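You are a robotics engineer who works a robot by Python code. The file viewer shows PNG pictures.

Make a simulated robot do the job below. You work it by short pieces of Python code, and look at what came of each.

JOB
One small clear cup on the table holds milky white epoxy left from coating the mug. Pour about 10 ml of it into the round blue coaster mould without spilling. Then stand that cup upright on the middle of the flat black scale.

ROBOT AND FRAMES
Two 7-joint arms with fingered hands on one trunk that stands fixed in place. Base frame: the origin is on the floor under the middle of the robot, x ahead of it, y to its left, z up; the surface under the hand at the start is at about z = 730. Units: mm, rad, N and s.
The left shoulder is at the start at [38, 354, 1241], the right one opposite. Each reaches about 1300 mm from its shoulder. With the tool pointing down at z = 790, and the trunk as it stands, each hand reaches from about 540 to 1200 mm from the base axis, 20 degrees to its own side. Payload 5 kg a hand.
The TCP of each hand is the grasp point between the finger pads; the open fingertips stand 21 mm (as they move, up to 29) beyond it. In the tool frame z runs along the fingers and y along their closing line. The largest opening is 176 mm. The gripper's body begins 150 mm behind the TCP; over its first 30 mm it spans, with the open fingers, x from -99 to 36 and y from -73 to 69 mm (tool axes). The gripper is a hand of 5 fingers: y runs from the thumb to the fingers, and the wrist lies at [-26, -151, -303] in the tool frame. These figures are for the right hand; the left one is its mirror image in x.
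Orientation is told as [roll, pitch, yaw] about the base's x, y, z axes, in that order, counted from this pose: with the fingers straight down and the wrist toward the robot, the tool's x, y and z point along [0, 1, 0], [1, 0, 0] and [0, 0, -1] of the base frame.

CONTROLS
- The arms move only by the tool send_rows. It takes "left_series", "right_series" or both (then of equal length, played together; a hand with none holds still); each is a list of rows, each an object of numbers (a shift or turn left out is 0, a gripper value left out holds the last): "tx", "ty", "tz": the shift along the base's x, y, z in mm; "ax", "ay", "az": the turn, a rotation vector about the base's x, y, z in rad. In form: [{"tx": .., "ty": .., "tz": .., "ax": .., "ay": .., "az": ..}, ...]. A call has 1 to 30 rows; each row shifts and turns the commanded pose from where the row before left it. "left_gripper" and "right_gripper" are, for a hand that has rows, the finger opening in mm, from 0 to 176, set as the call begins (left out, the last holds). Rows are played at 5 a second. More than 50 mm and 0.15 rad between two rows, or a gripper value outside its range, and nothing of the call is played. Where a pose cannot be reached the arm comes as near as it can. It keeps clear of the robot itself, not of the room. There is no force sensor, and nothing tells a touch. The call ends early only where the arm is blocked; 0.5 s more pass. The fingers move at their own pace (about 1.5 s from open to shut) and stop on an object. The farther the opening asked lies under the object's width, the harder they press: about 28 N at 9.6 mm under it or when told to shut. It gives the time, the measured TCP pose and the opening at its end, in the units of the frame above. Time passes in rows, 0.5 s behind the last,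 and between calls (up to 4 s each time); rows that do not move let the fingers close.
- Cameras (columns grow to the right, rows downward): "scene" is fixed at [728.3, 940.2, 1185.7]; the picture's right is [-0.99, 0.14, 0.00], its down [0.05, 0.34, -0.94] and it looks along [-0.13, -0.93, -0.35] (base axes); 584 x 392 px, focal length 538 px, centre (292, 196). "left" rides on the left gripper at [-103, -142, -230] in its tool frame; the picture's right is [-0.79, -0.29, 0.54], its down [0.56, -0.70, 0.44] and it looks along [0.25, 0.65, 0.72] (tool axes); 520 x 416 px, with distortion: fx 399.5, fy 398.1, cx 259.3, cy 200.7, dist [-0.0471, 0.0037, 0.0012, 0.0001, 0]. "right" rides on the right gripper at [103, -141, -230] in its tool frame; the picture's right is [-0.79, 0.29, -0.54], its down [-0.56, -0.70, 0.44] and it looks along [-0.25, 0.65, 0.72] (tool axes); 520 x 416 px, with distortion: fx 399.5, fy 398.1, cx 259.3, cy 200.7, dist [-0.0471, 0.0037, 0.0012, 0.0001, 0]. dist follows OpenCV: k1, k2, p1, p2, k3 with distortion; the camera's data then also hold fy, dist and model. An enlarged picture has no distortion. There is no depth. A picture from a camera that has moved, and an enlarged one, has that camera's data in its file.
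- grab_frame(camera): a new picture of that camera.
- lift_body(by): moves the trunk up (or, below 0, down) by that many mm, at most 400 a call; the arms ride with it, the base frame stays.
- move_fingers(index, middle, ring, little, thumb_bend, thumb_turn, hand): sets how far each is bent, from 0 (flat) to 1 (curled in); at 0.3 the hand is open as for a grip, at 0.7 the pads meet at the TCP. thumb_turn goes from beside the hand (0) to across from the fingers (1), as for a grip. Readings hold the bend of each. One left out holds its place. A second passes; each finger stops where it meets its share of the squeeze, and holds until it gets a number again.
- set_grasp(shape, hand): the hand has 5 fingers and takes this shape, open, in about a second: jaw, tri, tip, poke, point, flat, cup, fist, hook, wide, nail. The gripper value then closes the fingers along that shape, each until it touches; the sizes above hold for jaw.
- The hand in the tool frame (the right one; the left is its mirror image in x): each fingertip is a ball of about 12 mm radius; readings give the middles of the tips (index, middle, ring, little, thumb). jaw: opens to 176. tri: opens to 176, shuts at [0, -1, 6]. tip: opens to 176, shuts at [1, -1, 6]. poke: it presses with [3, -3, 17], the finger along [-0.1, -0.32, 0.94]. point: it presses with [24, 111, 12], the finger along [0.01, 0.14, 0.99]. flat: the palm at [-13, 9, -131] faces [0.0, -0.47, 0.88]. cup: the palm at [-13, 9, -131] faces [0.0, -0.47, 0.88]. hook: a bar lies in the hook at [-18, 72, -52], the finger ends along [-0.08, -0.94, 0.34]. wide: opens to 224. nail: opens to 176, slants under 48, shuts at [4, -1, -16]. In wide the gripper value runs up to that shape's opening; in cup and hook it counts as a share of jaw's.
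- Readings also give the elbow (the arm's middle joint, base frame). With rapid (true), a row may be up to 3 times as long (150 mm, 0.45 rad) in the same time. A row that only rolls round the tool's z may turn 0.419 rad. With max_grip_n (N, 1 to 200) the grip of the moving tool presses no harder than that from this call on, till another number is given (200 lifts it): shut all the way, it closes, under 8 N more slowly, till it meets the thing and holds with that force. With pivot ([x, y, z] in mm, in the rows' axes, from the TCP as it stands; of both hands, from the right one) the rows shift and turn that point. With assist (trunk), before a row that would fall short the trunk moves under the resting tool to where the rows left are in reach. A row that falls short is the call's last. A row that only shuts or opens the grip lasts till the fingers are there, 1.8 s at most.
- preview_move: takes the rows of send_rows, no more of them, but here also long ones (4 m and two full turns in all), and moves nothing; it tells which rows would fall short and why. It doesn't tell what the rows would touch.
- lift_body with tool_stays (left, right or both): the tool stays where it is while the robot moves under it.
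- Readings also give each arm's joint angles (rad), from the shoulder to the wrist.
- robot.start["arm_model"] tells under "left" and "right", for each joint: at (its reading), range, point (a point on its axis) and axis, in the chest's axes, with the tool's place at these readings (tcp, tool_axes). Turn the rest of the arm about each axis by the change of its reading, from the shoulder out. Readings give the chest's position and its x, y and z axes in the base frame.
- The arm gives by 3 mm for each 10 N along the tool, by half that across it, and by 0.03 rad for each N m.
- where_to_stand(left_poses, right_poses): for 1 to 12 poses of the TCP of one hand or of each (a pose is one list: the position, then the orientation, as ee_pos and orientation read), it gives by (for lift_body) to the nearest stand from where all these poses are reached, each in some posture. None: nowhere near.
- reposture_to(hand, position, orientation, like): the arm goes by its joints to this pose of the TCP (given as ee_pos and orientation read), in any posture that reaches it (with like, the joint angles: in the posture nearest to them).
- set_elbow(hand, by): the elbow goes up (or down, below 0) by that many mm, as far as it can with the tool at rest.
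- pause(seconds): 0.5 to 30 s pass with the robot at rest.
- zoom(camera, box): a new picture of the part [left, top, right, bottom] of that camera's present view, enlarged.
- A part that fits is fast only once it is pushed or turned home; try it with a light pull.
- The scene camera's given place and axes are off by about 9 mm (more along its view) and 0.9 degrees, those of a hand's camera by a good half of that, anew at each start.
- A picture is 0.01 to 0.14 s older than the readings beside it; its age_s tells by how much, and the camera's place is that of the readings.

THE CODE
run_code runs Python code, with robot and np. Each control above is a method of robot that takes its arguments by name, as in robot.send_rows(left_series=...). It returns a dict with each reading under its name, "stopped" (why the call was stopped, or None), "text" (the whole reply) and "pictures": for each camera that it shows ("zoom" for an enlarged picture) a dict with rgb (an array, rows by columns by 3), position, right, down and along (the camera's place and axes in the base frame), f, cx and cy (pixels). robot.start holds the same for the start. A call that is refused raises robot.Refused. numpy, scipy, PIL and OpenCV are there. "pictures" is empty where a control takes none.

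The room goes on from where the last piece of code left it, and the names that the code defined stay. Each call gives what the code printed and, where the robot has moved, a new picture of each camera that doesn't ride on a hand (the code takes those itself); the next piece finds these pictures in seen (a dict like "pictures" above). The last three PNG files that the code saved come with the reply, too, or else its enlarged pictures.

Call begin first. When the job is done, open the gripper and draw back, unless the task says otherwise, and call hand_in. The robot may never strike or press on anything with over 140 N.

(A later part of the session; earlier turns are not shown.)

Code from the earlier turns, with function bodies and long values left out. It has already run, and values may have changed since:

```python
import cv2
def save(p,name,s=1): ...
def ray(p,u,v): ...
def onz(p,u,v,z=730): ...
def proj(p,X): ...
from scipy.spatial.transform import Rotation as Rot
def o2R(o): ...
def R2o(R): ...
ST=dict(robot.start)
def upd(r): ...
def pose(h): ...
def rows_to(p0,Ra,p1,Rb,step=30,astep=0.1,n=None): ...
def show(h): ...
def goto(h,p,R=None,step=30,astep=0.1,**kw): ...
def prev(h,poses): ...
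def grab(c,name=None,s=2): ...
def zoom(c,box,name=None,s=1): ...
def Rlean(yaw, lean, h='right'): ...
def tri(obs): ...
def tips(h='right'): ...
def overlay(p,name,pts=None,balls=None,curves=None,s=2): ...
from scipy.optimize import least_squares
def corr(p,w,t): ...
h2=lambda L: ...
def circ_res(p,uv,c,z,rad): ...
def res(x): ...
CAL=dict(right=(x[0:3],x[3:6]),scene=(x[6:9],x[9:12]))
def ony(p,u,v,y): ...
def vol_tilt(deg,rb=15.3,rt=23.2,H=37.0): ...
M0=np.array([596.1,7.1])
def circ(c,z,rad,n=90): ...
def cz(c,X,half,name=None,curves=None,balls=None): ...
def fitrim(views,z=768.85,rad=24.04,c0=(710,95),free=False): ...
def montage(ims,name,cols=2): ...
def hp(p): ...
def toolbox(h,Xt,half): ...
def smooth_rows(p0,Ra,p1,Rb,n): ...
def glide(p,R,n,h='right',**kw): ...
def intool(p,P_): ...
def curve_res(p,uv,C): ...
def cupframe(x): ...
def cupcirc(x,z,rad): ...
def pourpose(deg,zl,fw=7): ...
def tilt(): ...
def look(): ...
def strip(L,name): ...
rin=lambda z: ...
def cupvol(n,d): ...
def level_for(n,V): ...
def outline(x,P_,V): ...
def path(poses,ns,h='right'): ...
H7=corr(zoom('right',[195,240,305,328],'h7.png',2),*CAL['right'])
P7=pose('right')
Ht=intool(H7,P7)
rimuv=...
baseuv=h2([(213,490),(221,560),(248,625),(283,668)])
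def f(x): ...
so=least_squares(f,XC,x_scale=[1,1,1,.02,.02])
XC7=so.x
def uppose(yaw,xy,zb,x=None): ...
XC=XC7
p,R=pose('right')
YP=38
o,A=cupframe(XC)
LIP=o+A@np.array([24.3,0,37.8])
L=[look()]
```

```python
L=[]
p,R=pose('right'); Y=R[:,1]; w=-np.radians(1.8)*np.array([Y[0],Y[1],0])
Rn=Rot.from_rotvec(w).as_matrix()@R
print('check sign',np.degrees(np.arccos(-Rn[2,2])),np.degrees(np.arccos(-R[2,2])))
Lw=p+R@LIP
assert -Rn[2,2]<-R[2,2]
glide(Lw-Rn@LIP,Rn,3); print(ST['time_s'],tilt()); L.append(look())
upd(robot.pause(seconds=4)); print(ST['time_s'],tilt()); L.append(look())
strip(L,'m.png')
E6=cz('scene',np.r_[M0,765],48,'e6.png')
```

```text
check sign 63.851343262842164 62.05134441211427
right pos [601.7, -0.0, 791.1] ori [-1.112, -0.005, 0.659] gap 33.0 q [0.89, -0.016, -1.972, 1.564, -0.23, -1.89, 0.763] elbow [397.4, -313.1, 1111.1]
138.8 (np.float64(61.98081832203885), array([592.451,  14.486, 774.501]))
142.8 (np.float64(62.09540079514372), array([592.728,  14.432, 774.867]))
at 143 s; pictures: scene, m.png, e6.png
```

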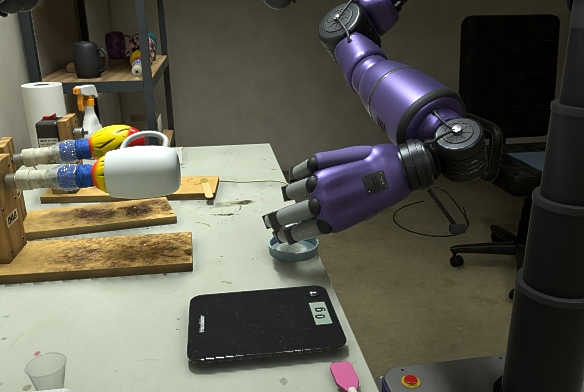

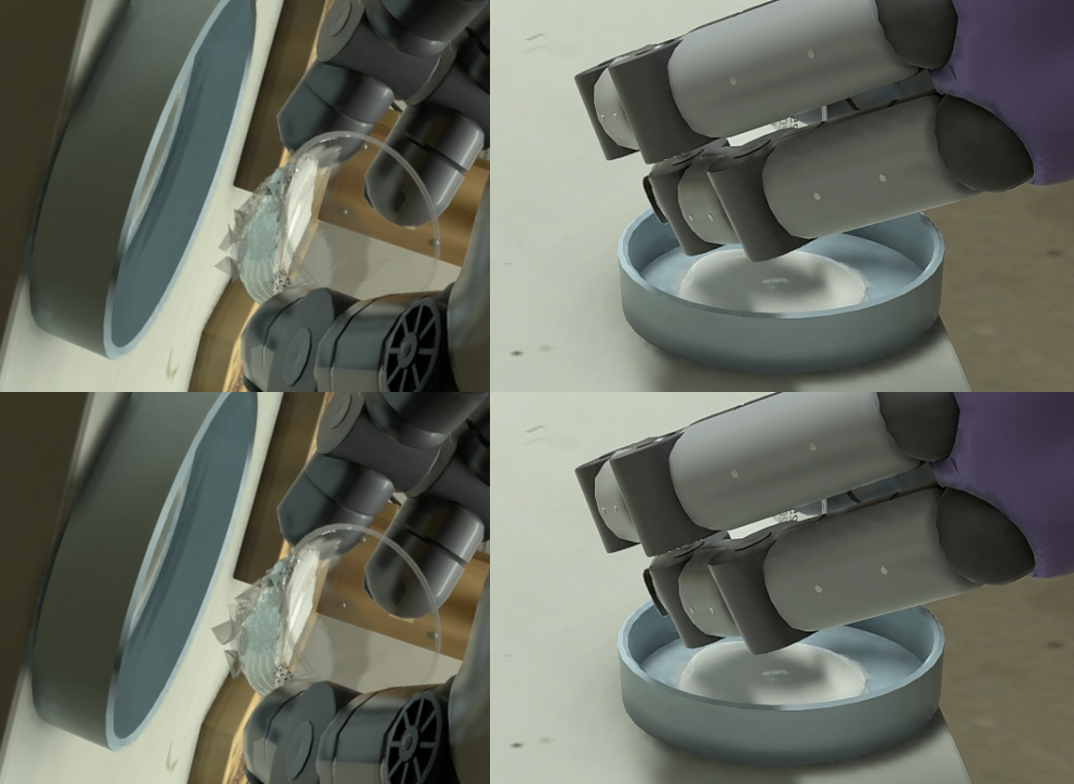

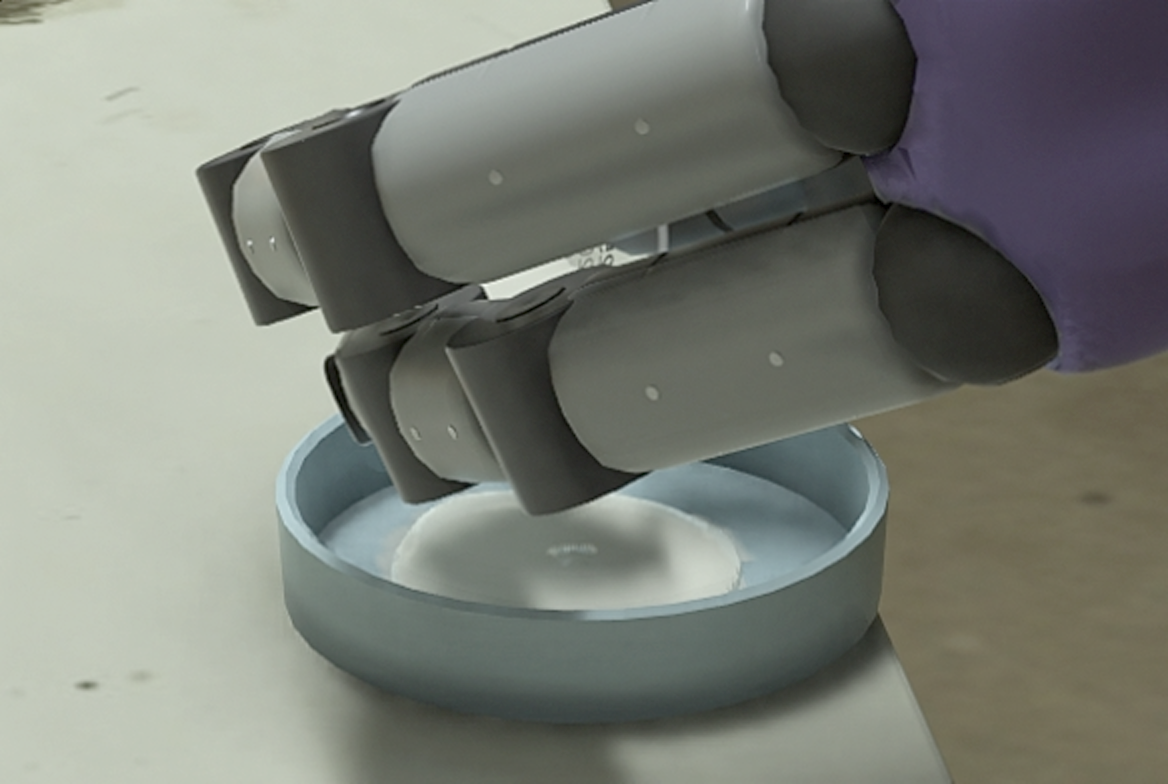

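```python
H8=corr(zoom('right',[195,240,305,328],'h8.png',2),*CAL['right']); P8=pose('right')
print(ST['right_fingertips'])
path([pourpose(60,776),pourpose(35,785),pourpose(15,796),pourpose(4,802),pourpose(1.5,803)],[2,7,5,3,2]); print(ST['time_s'],tilt())
upd(robot.pause(seconds=3))
H9=corr(zoom('right',[195,240,305,328],'h9.png',2),*CAL['right']); P9=pose('right')
print(ST['right_fingertips'])
E7=cz('scene',np.r_[M0,765],48,'e7.png')
```

```text
[[14.9, 27.7, 6.9], [-14.9, 29.1, 6.9], [-44.2, -8.6, -109.2], [-64.2, -10.5, -118.1], [-0.4, -30.0, 5.3]]
right pos [603.3, -6.7, 795.7] ori [-0.032, -0.002, 0.662] gap 33.3 q [0.888, 0.499, -1.504, 1.908, 0.389, -1.082, 0.88] elbow [376.2, -561.3, 1155.6]
147.1 (np.float64(0.5735048421017739), array([590.489,  12.113, 802.971]))
[[14.9, 27.7, 6.9], [-14.9, 29.1, 6.9], [-44.2, -8.6, -109.2], [-64.2, -10.5, -118.1], [-0.4, -30.0, 5.3]]
at 152 s; pictures: scene, h8.png, h9.png, e7.png
```

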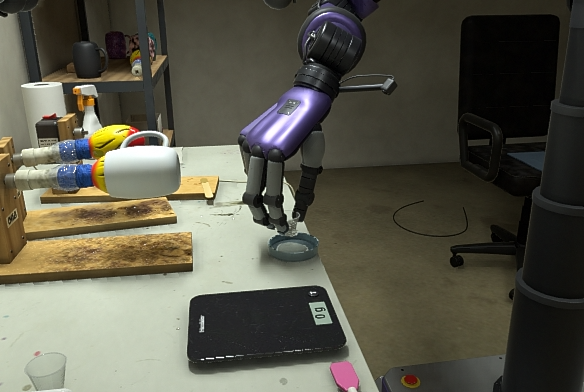

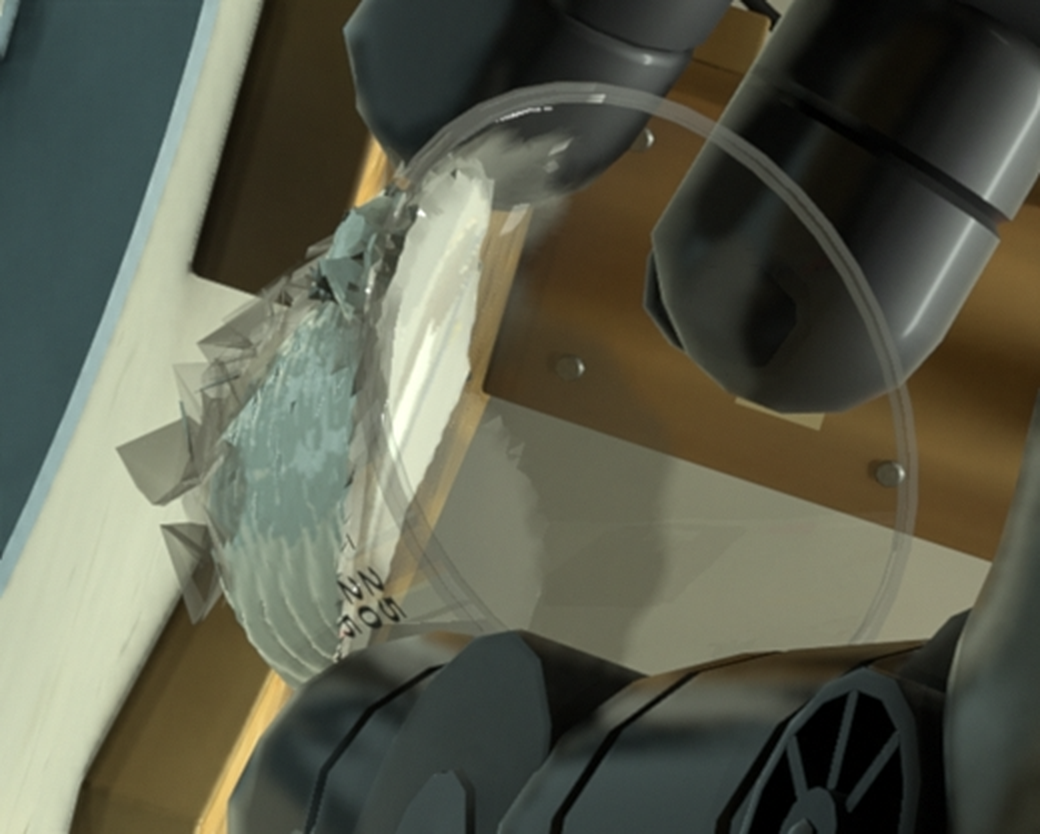

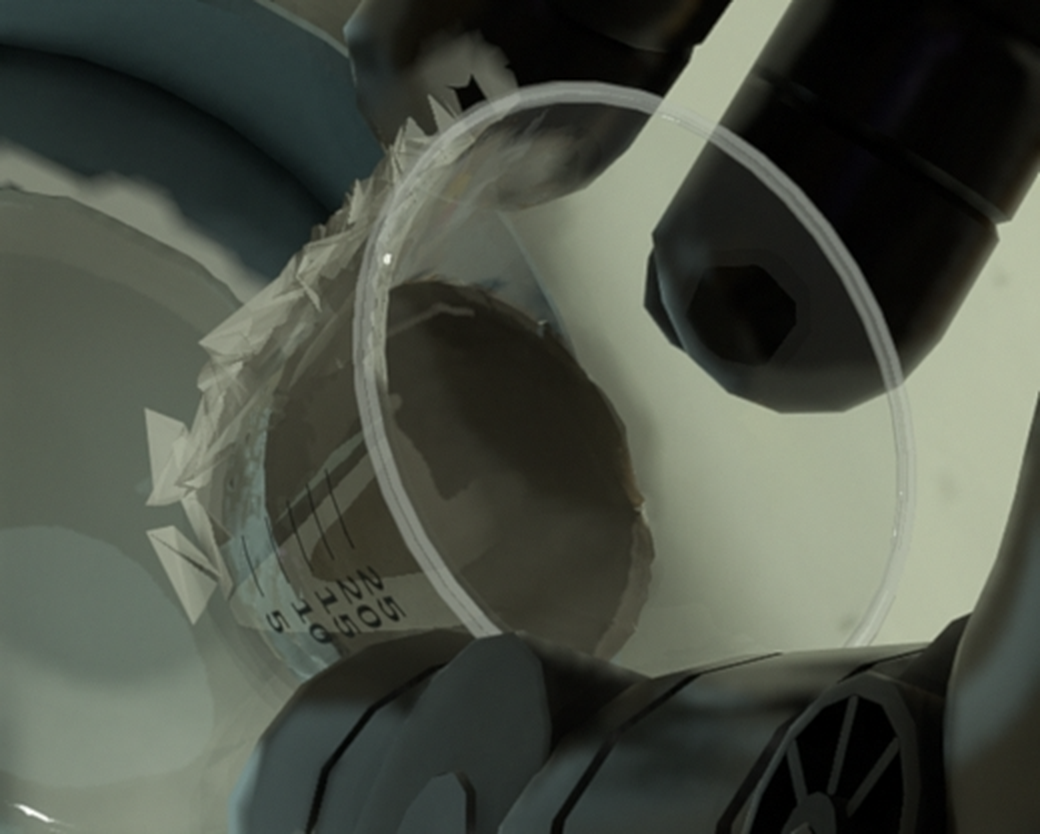

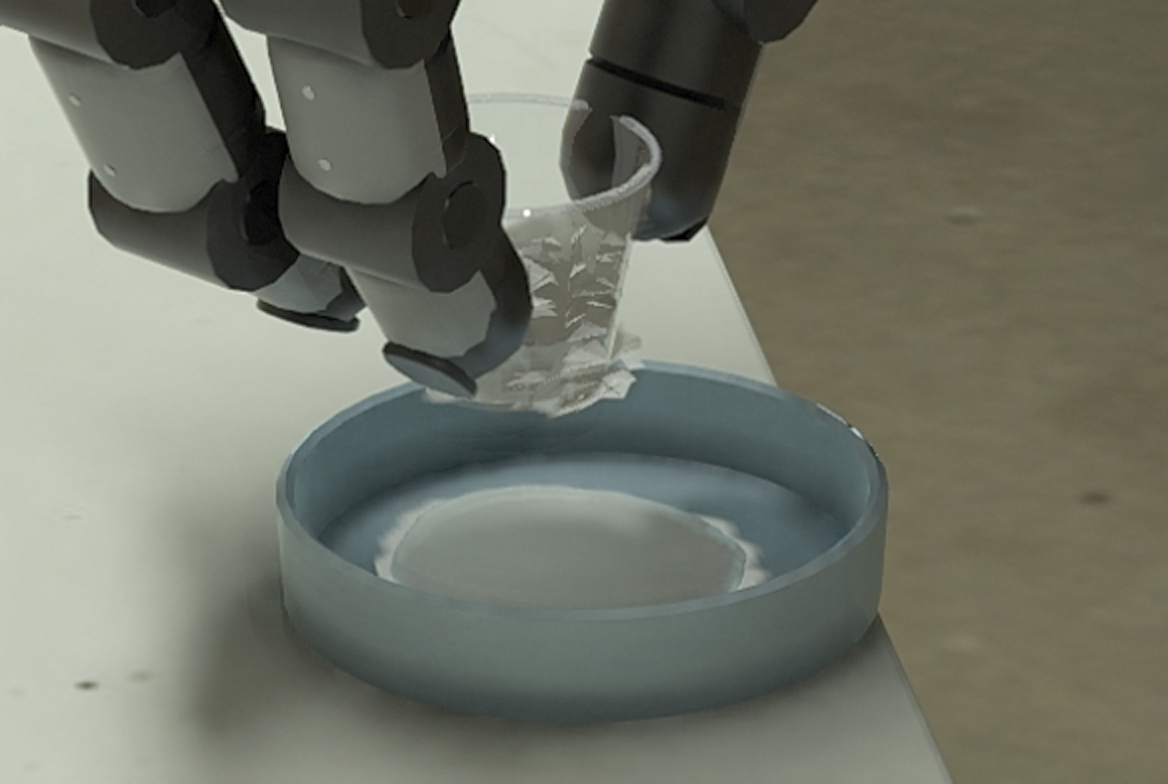

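```python
overlay(intool(H9,P9),'o9.png',curves=[outline(XC,P9,V)[0][::6] for V in [10,8]])
glide(*uppose(-25,M0+[6,-5],768),18); print(tilt())
upd(robot.pause(seconds=8))
p,R=pose('right')
E3b=cz('scene',p-[0,0,12],24,'e3.png'); E4b=cz('scene',np.r_[M0,765],48,'e4.png')
```

```text
right pos [601.2, 4.3, 798.2] ori [-0.03, 0.016, -0.435] gap 31.9 q [0.682, 0.157, -1.319, 1.749, 0.051, -1.881, 1.658] elbow [342.9, -395.8, 1059.8]
(np.float64(0.46648090636604456), array([612.209,  24.215, 805.489]))
at 164 s; pictures: scene, o9.png, e3.png, e4.png
```

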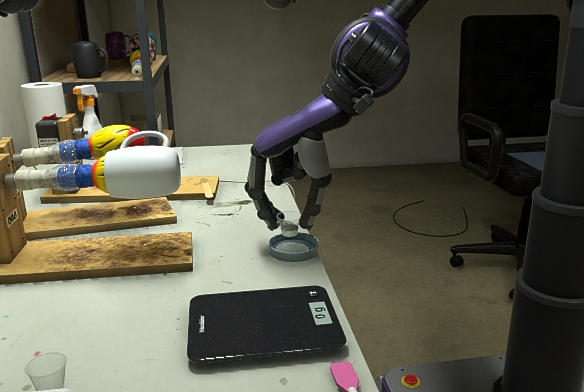

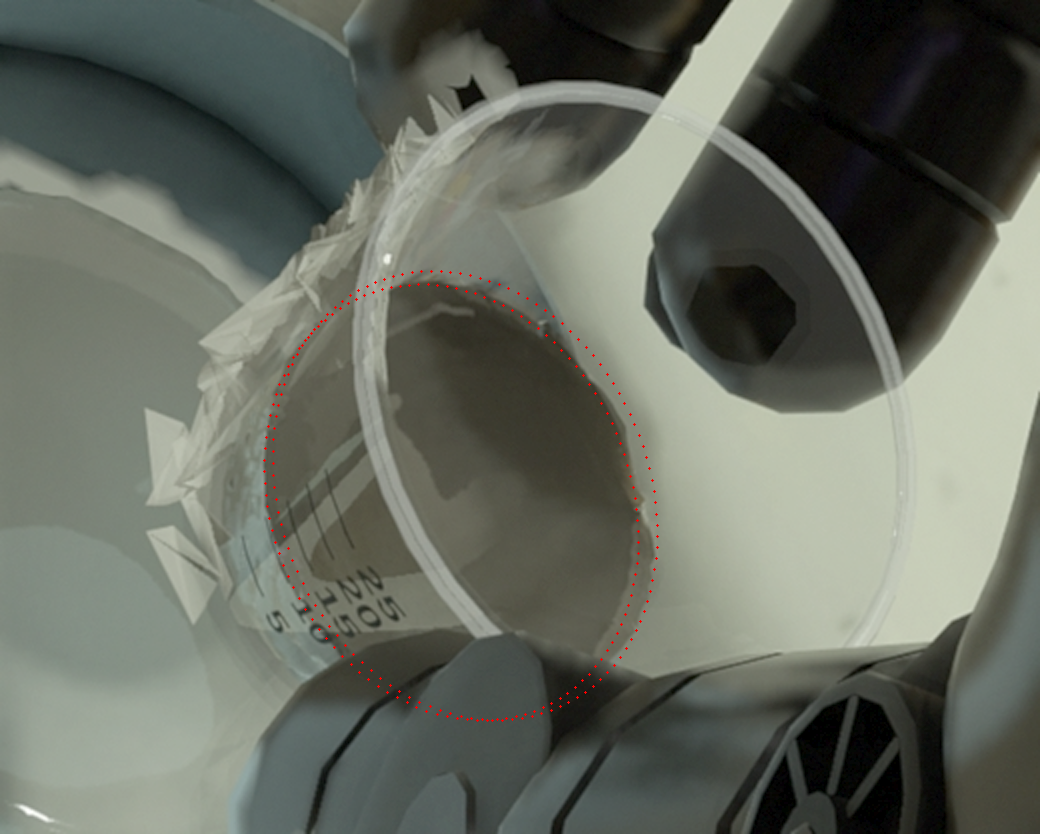

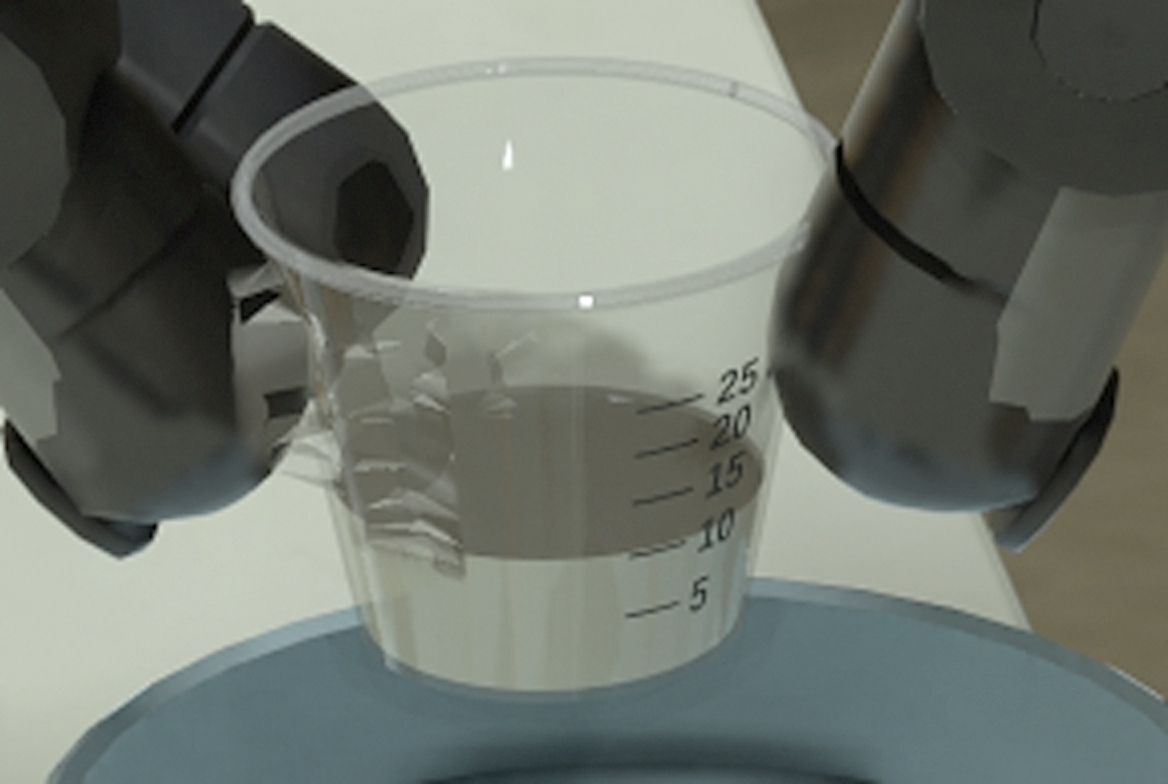

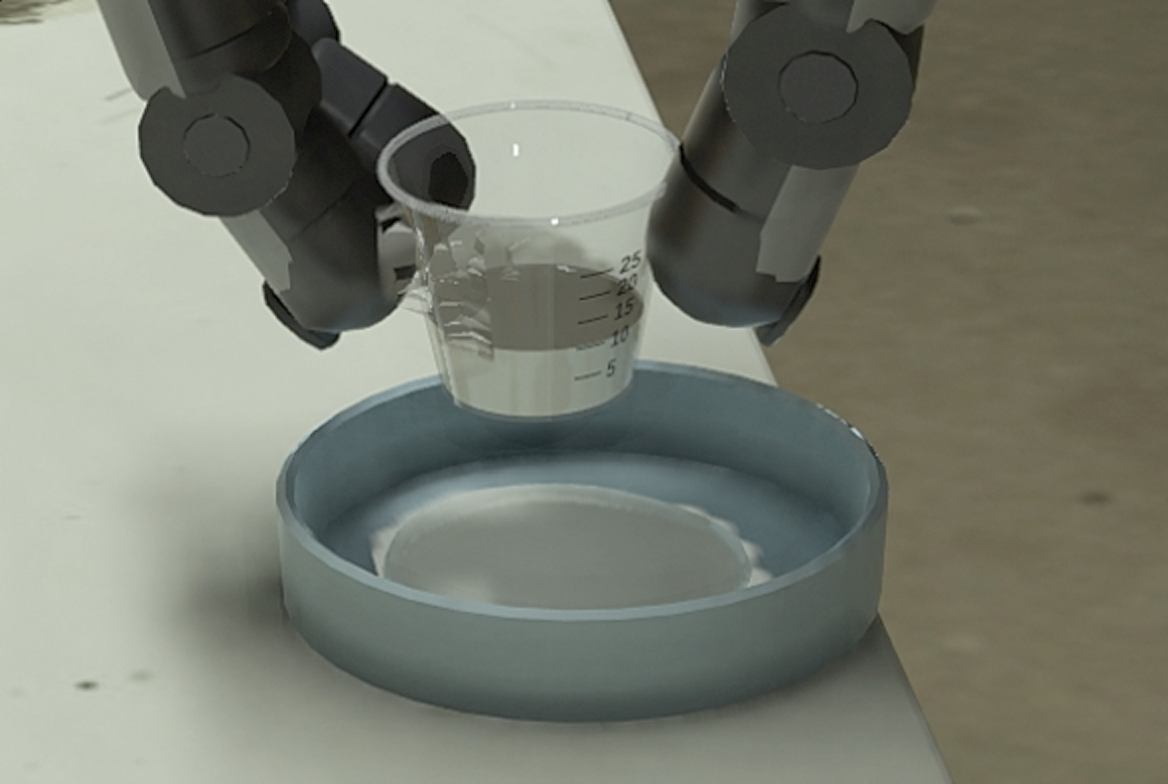

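```python
YP=44; Idir=Rlean(YP,0)[:,0]; Ydir=Rlean(YP,0)[:,1]
_,Rup=uppose(YP-9,M0,768)
o,A=cupframe(XC); u=Rup.T@Idir; LIP=o+A[:,2]*37.8+u*24.3; print(LIP)
def pourpose(deg,zl,fw=7):
    R=Rot.from_rotvec(-np.radians(deg)*Ydir).as_matrix()@Rup; Lw=np.r_[M0,zl]+fw*Idir; return Lw-R@LIP,R
p,R=pourpose(64,775); print(p,R2o(R),p+np.array(ST['right_fingertips'])@R.T, 'cam',p+R@np.array([103,-141,-230]))
prev('right',[pourpose(0,803),pourpose(20,794),pourpose(40,782),pourpose(55,777),pourpose(64,775),pourpose(68,775)])
glide(*pourpose(0,803),16)
path([pourpose(5,801),pourpose(20,794),pourpose(40,782),pourpose(52,778)],[2,4,6,5]); print(tilt())
L=[look()]
glide(*pourpose(64,776),7); print(ST['time_s'],tilt()); L.append(look())
upd(robot.pause(seconds=3)); print(ST['time_s'],tilt()); L.append(look())
strip(L,'m.png')
E5=cz('scene',np.r_[M0,765],48,'e5.png')
```

```text
[22.171 -2.327 -7.952]
[601.728  -0.549 792.008] [-1.141 -0.138  0.691] [[624.645  18.329 779.545]
 [630.759   7.285 806.576]
 [534.532  48.83  875.666]
 [530.918  45.534 897.087]
 [581.259 -22.632 785.931]] cam [333.228 104.329 774.737]
every row is in reach
right fingertips at the last pose, as now bent (base frame): [[626.0, 18.0, 782.0], [630.0, 8.0, 809.0], [530.0, 52.0, 871.0], [525.0, 50.0, 892.0], [582.0, -23.0, 788.0]]
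right pos [607.8, -5.0, 796.7] ori [-0.032, -0.001, 0.607] gap 32.5 q [0.88, 0.483, -1.492, 1.906, 0.368, -1.126, 0.923] elbow [378.3, -549.3, 1150.7]
right pos [604.3, -3.4, 790.9] ori [-0.927, -0.115, 0.656] gap 33.0 q [0.86, 0.099, -1.887, 1.691, -0.297, -1.794, 0.86] elbow [390.6, -368.9, 1103.2]
(np.float64(51.74621674950208), array([591.65 ,  11.683, 777.759]))
right pos [601.3, -1.4, 793.5] ori [-1.146, -0.134, 0.691] gap 33.0 q [0.747, 0.045, -1.88, 1.56, -0.538, -1.845, 0.709] elbow [351.4, -340.9, 1063.3]
175.5 (np.float64(64.24378908163087), array([590.824,  11.196, 776.418]))
180.2 (np.float64(64.24378908163087), array([590.924,  10.996, 776.218]))
at 180 s; pictures: scene, m.png, e5.png
```

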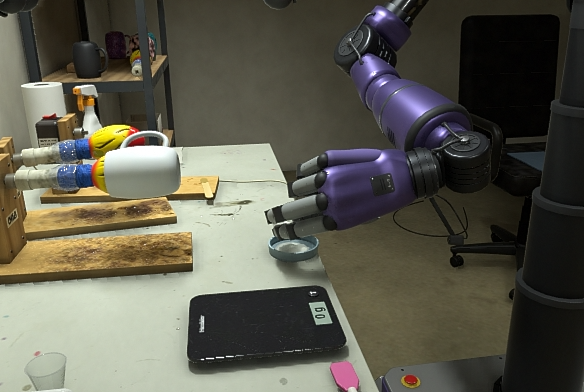

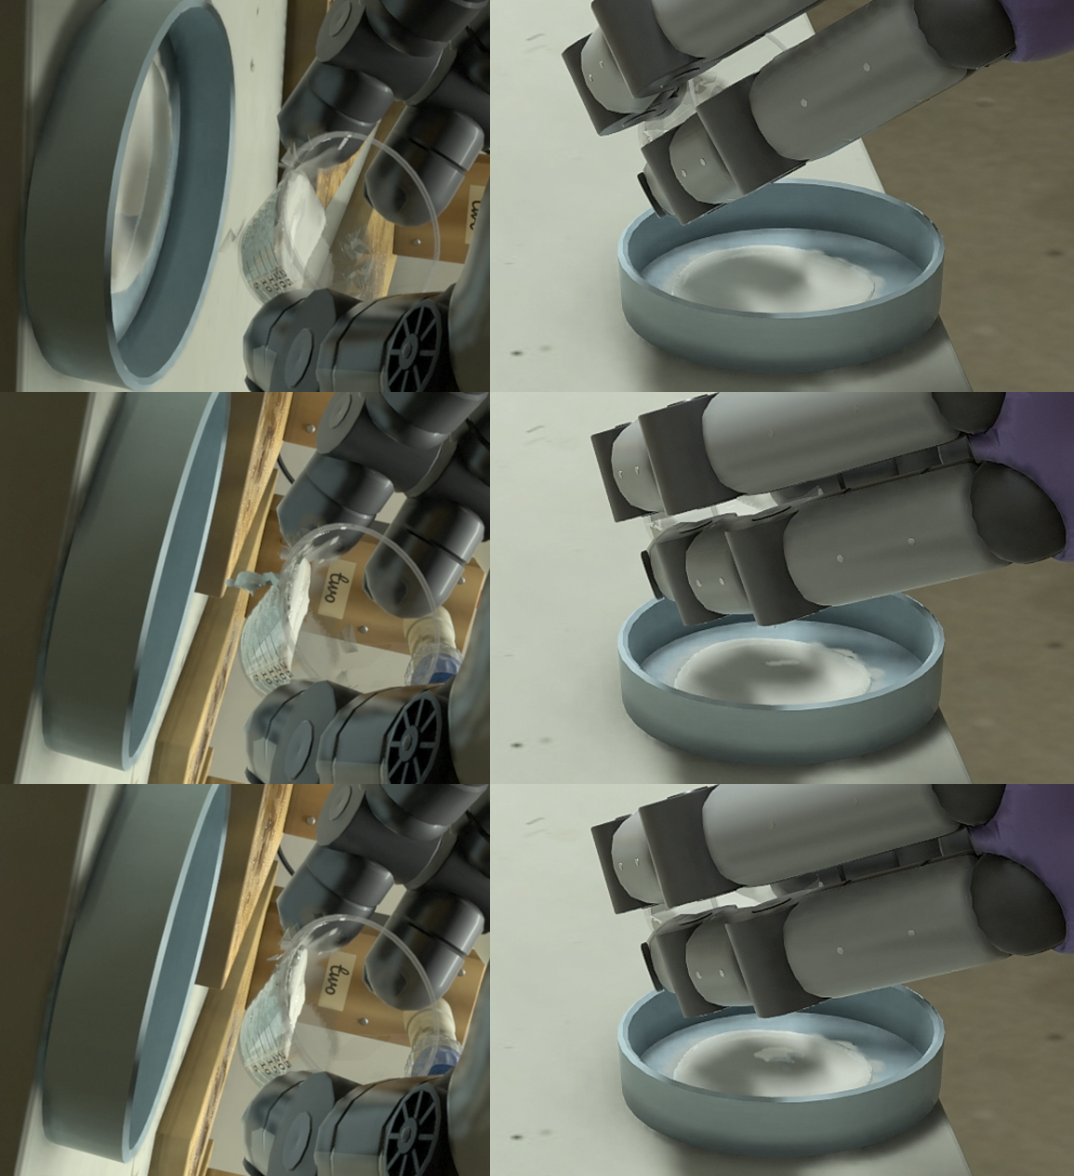

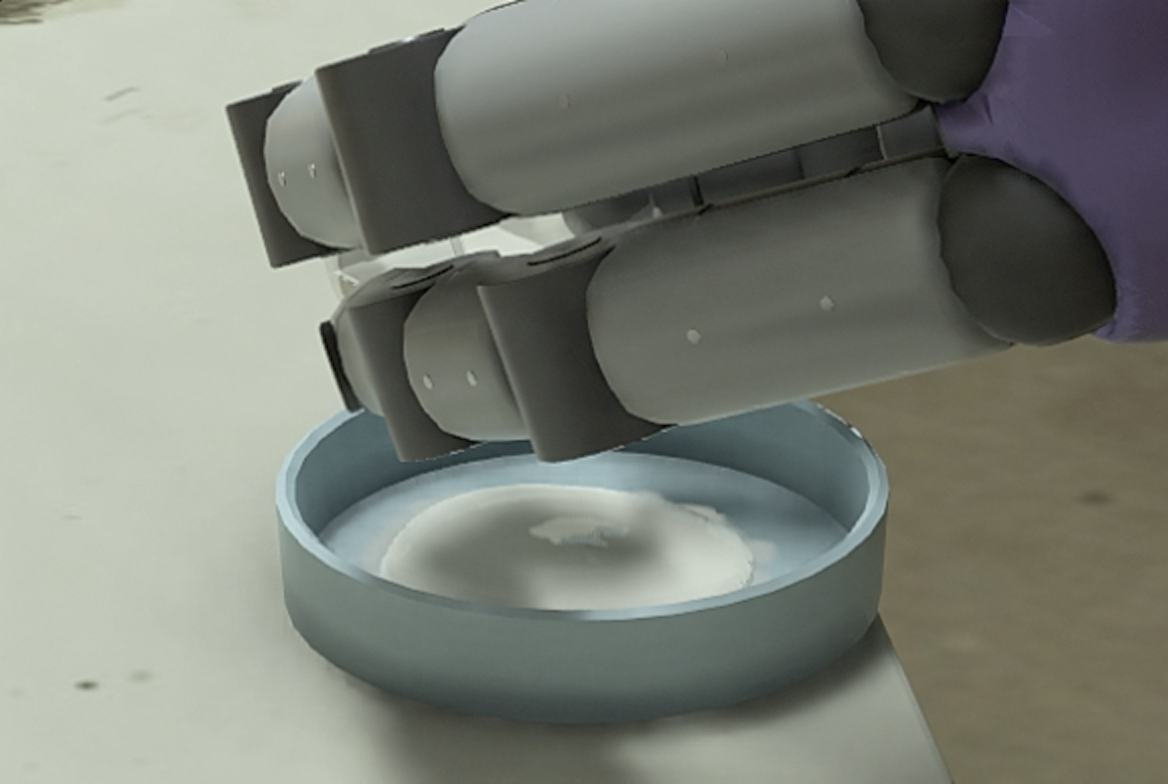

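```python
L=[]
glide(*pourpose(66.3,776),2); print(ST['time_s'],tilt()); L.append(look())
upd(robot.pause(seconds=3)); print(ST['time_s'],tilt()); L.append(look())
E6=cz('scene',np.r_[M0,765],48,'e6.png')
path([pourpose(62,777),pourpose(35,785),pourpose(15,796),pourpose(3,802),pourpose(0,803)],[2,7,5,3,2]); print(ST['time_s'],tilt()); L.append(look())
strip(L,'m.png')
glide(*uppose(-25,M0+[6,-5],768),18); print(tilt())
upd(robot.pause(seconds=10))
p,R=pose('right')
E3c=cz('scene',p-[0,0,12],24); E4c=cz('scene',np.r_[M0,765],48)
montage([cv2.resize(E3c['rgb'],None,fx=1.6,fy=1.6,interpolation=cv2.INTER_CUBIC),E4c['rgb']],'e3.png',1)
```

```text
right pos [600.9, 0.6, 793.6] ori [-1.18, -0.148, 0.7] gap 33.8 q [0.703, 0.045, -1.85, 1.536, -0.62, -1.829, 0.67] elbow [335.2, -340.7, 1051.1]
180.9 (np.float64(66.2266903380648), array([590.933,  12.86 , 775.978]))
183.9 (np.float64(66.17446165782866), array([590.921,  12.873, 775.793]))
right pos [605.5, -5.5, 796.5] ori [-0.035, 0.003, 0.612] gap 32.7 q [0.639, 0.435, -1.213, 1.904, 0.314, -1.204, 0.675] elbow [307.9, -534.2, 1072.1]
188.9 (np.float64(0.38759333962292253), array([590.724,  11.539, 803.679]))
right pos [601.3, 4.0, 796.8] ori [-0.032, 0.017, -0.43] gap 32.7 q [0.48, 0.082, -1.096, 1.749, -0.197, -1.861, 1.408] elbow [261.0, -362.6, 1004.7]
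(np.float64(0.5324649091104491), array([608.641,  25.292, 804.077]))
at 204 s; pictures: scene, e6.png, m.png, e3.png
```

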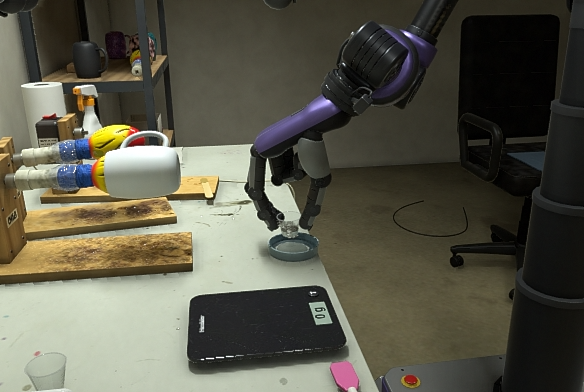

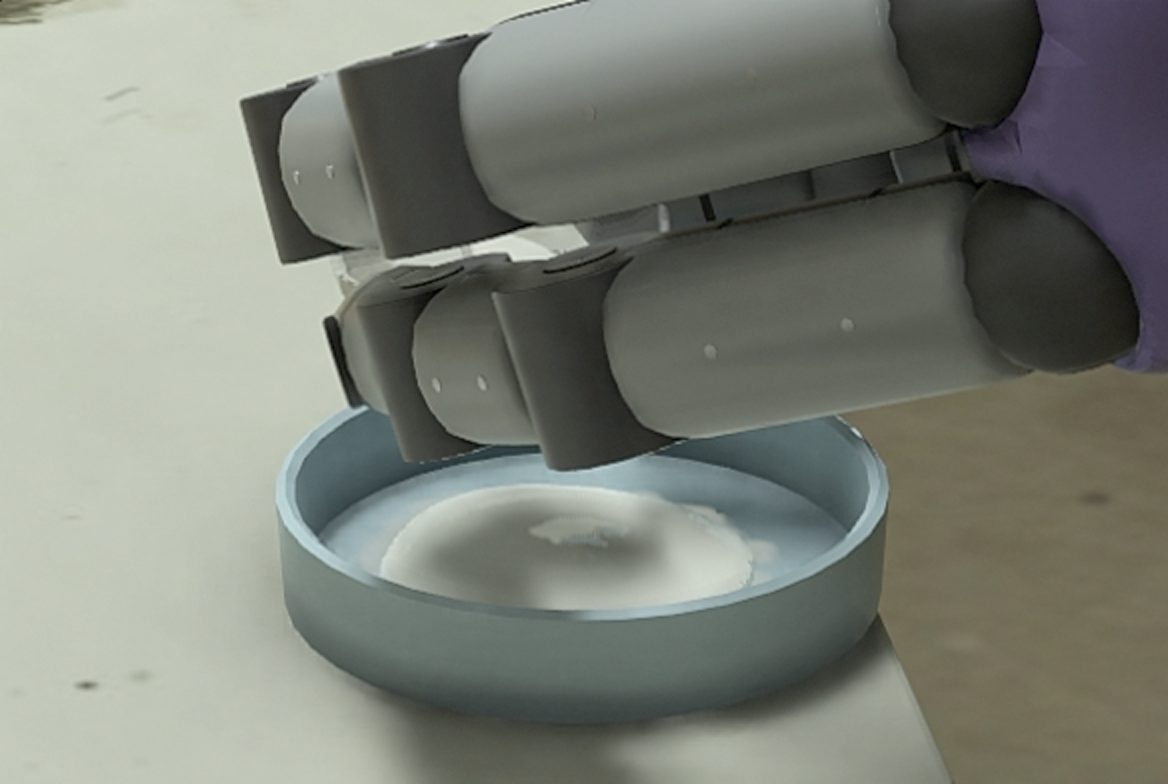

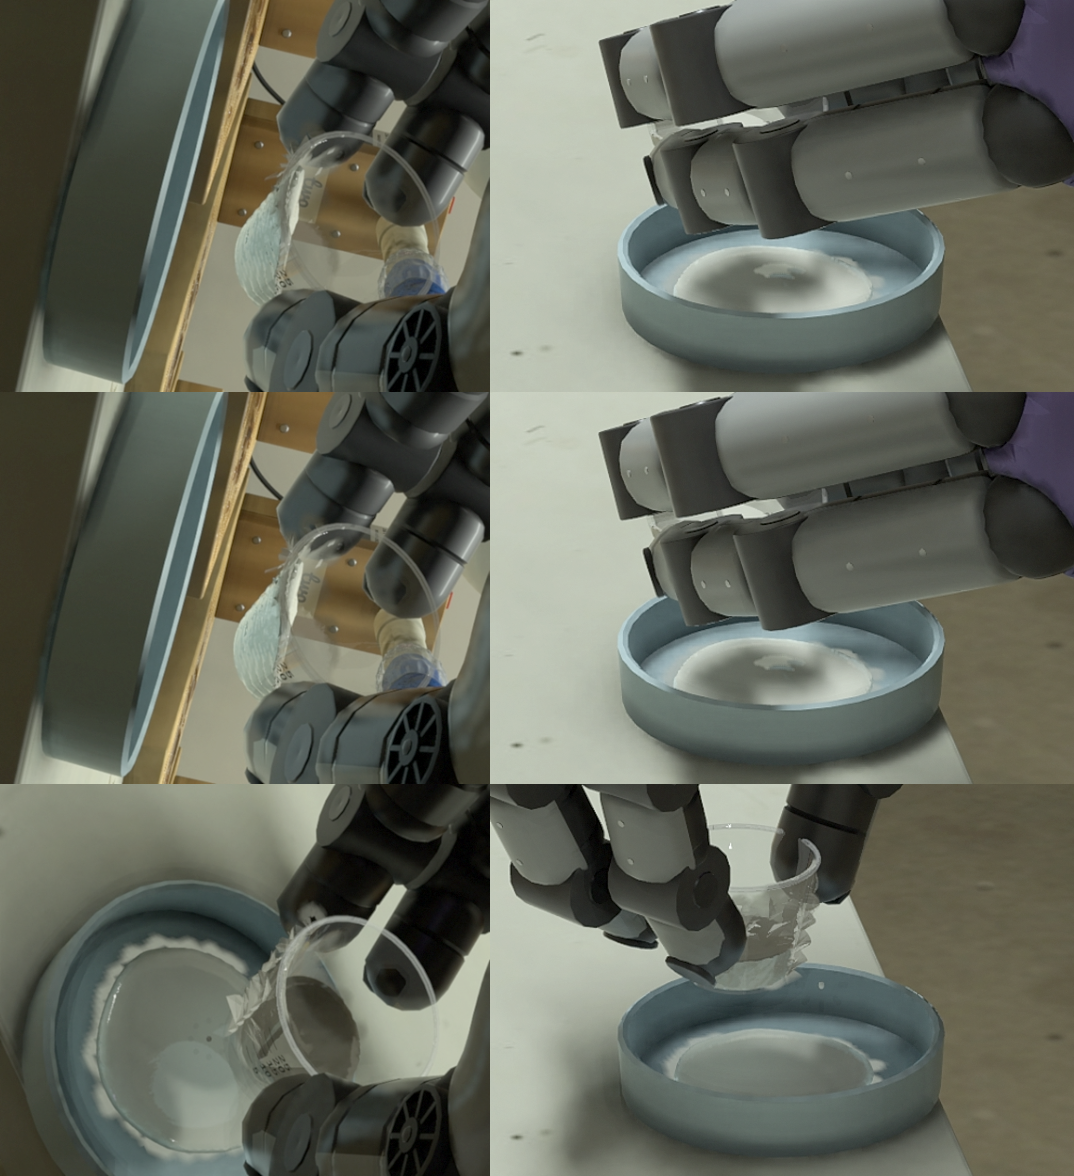

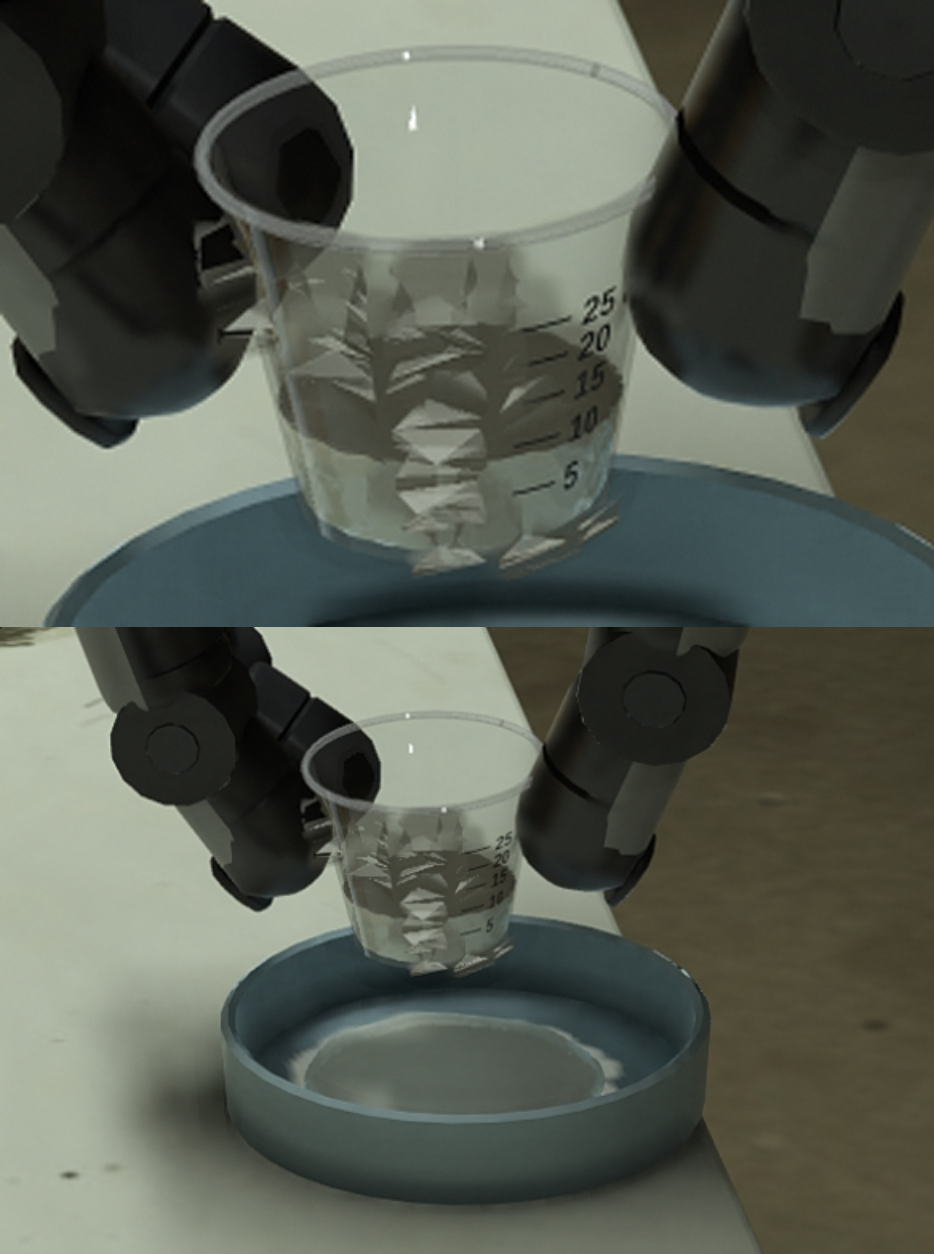

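```python
upd(robot.pause(seconds=15))
p,R=pose('right')
E3c=cz('scene',p-[0,0,12],24,'e3.png'); E4c=cz('scene',np.r_[M0,765],48,'e4.png')
H10=corr(zoom('right',[195,240,305,328]),*CAL['right']); P10=pose('right')
overlay(intool(H10,P10),'o9.png',curves=[outline(XC,P10,V)[0][::6] for V in [10,8]])
```

```text
at 219 s; pictures: scene, e3.png, e4.png, o9.png
```

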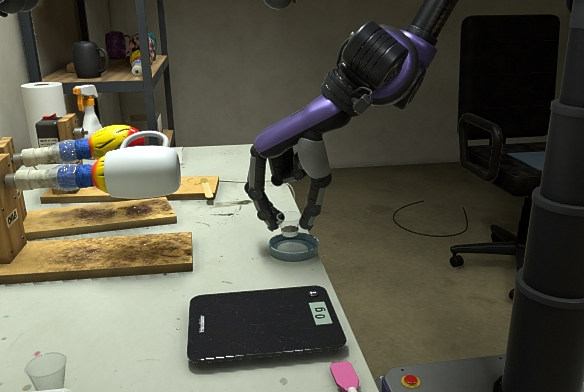

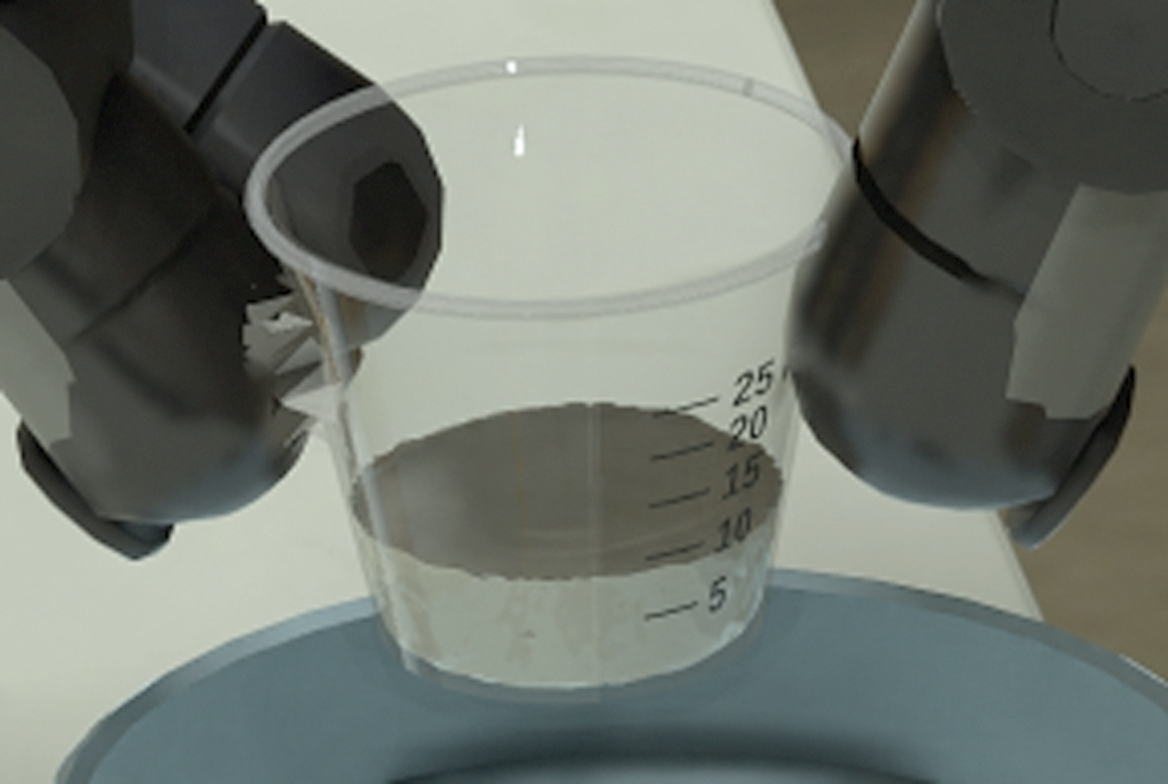

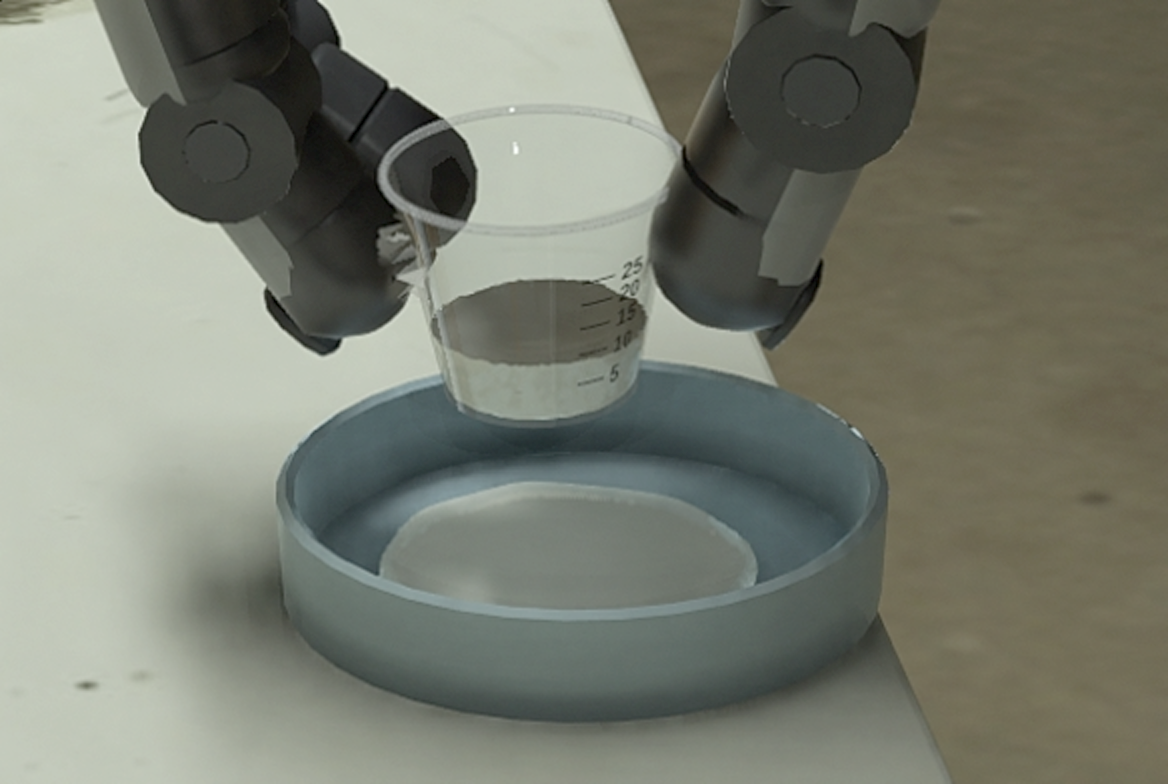

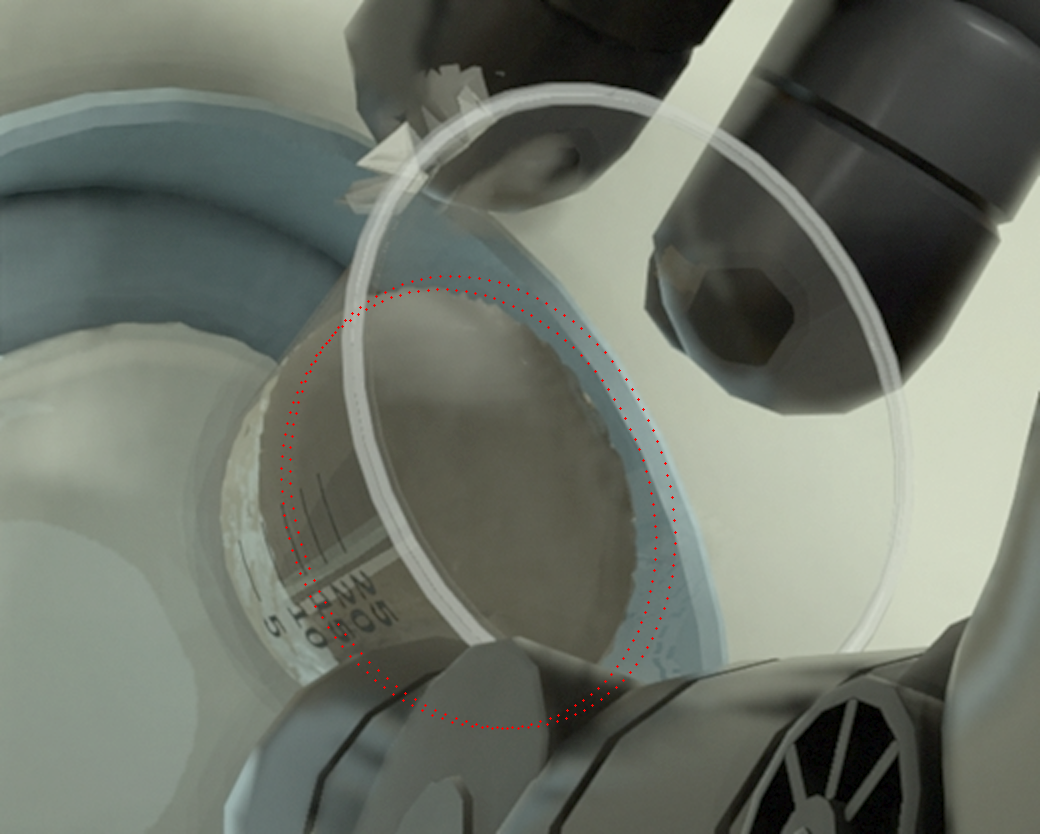

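```python
ims=[]
for k in range(3):
    upd(robot.send_rows(right_series=[dict(tz=1.0)]*2))
    upd(robot.pause(seconds=8))
    p,R=pose('right'); ims.append(cz('scene',p-[0,0,12],24)['rgb'])
ims.append(E3b['rgb'])
montage(ims,'e3.png',2)
F1=cz('right',np.r_[M0,738],85,'f1.png',curves=[circ(M0,748.8,49.4)])
```

```text
at 245 s; pictures: scene, e3.png, f1.png
```

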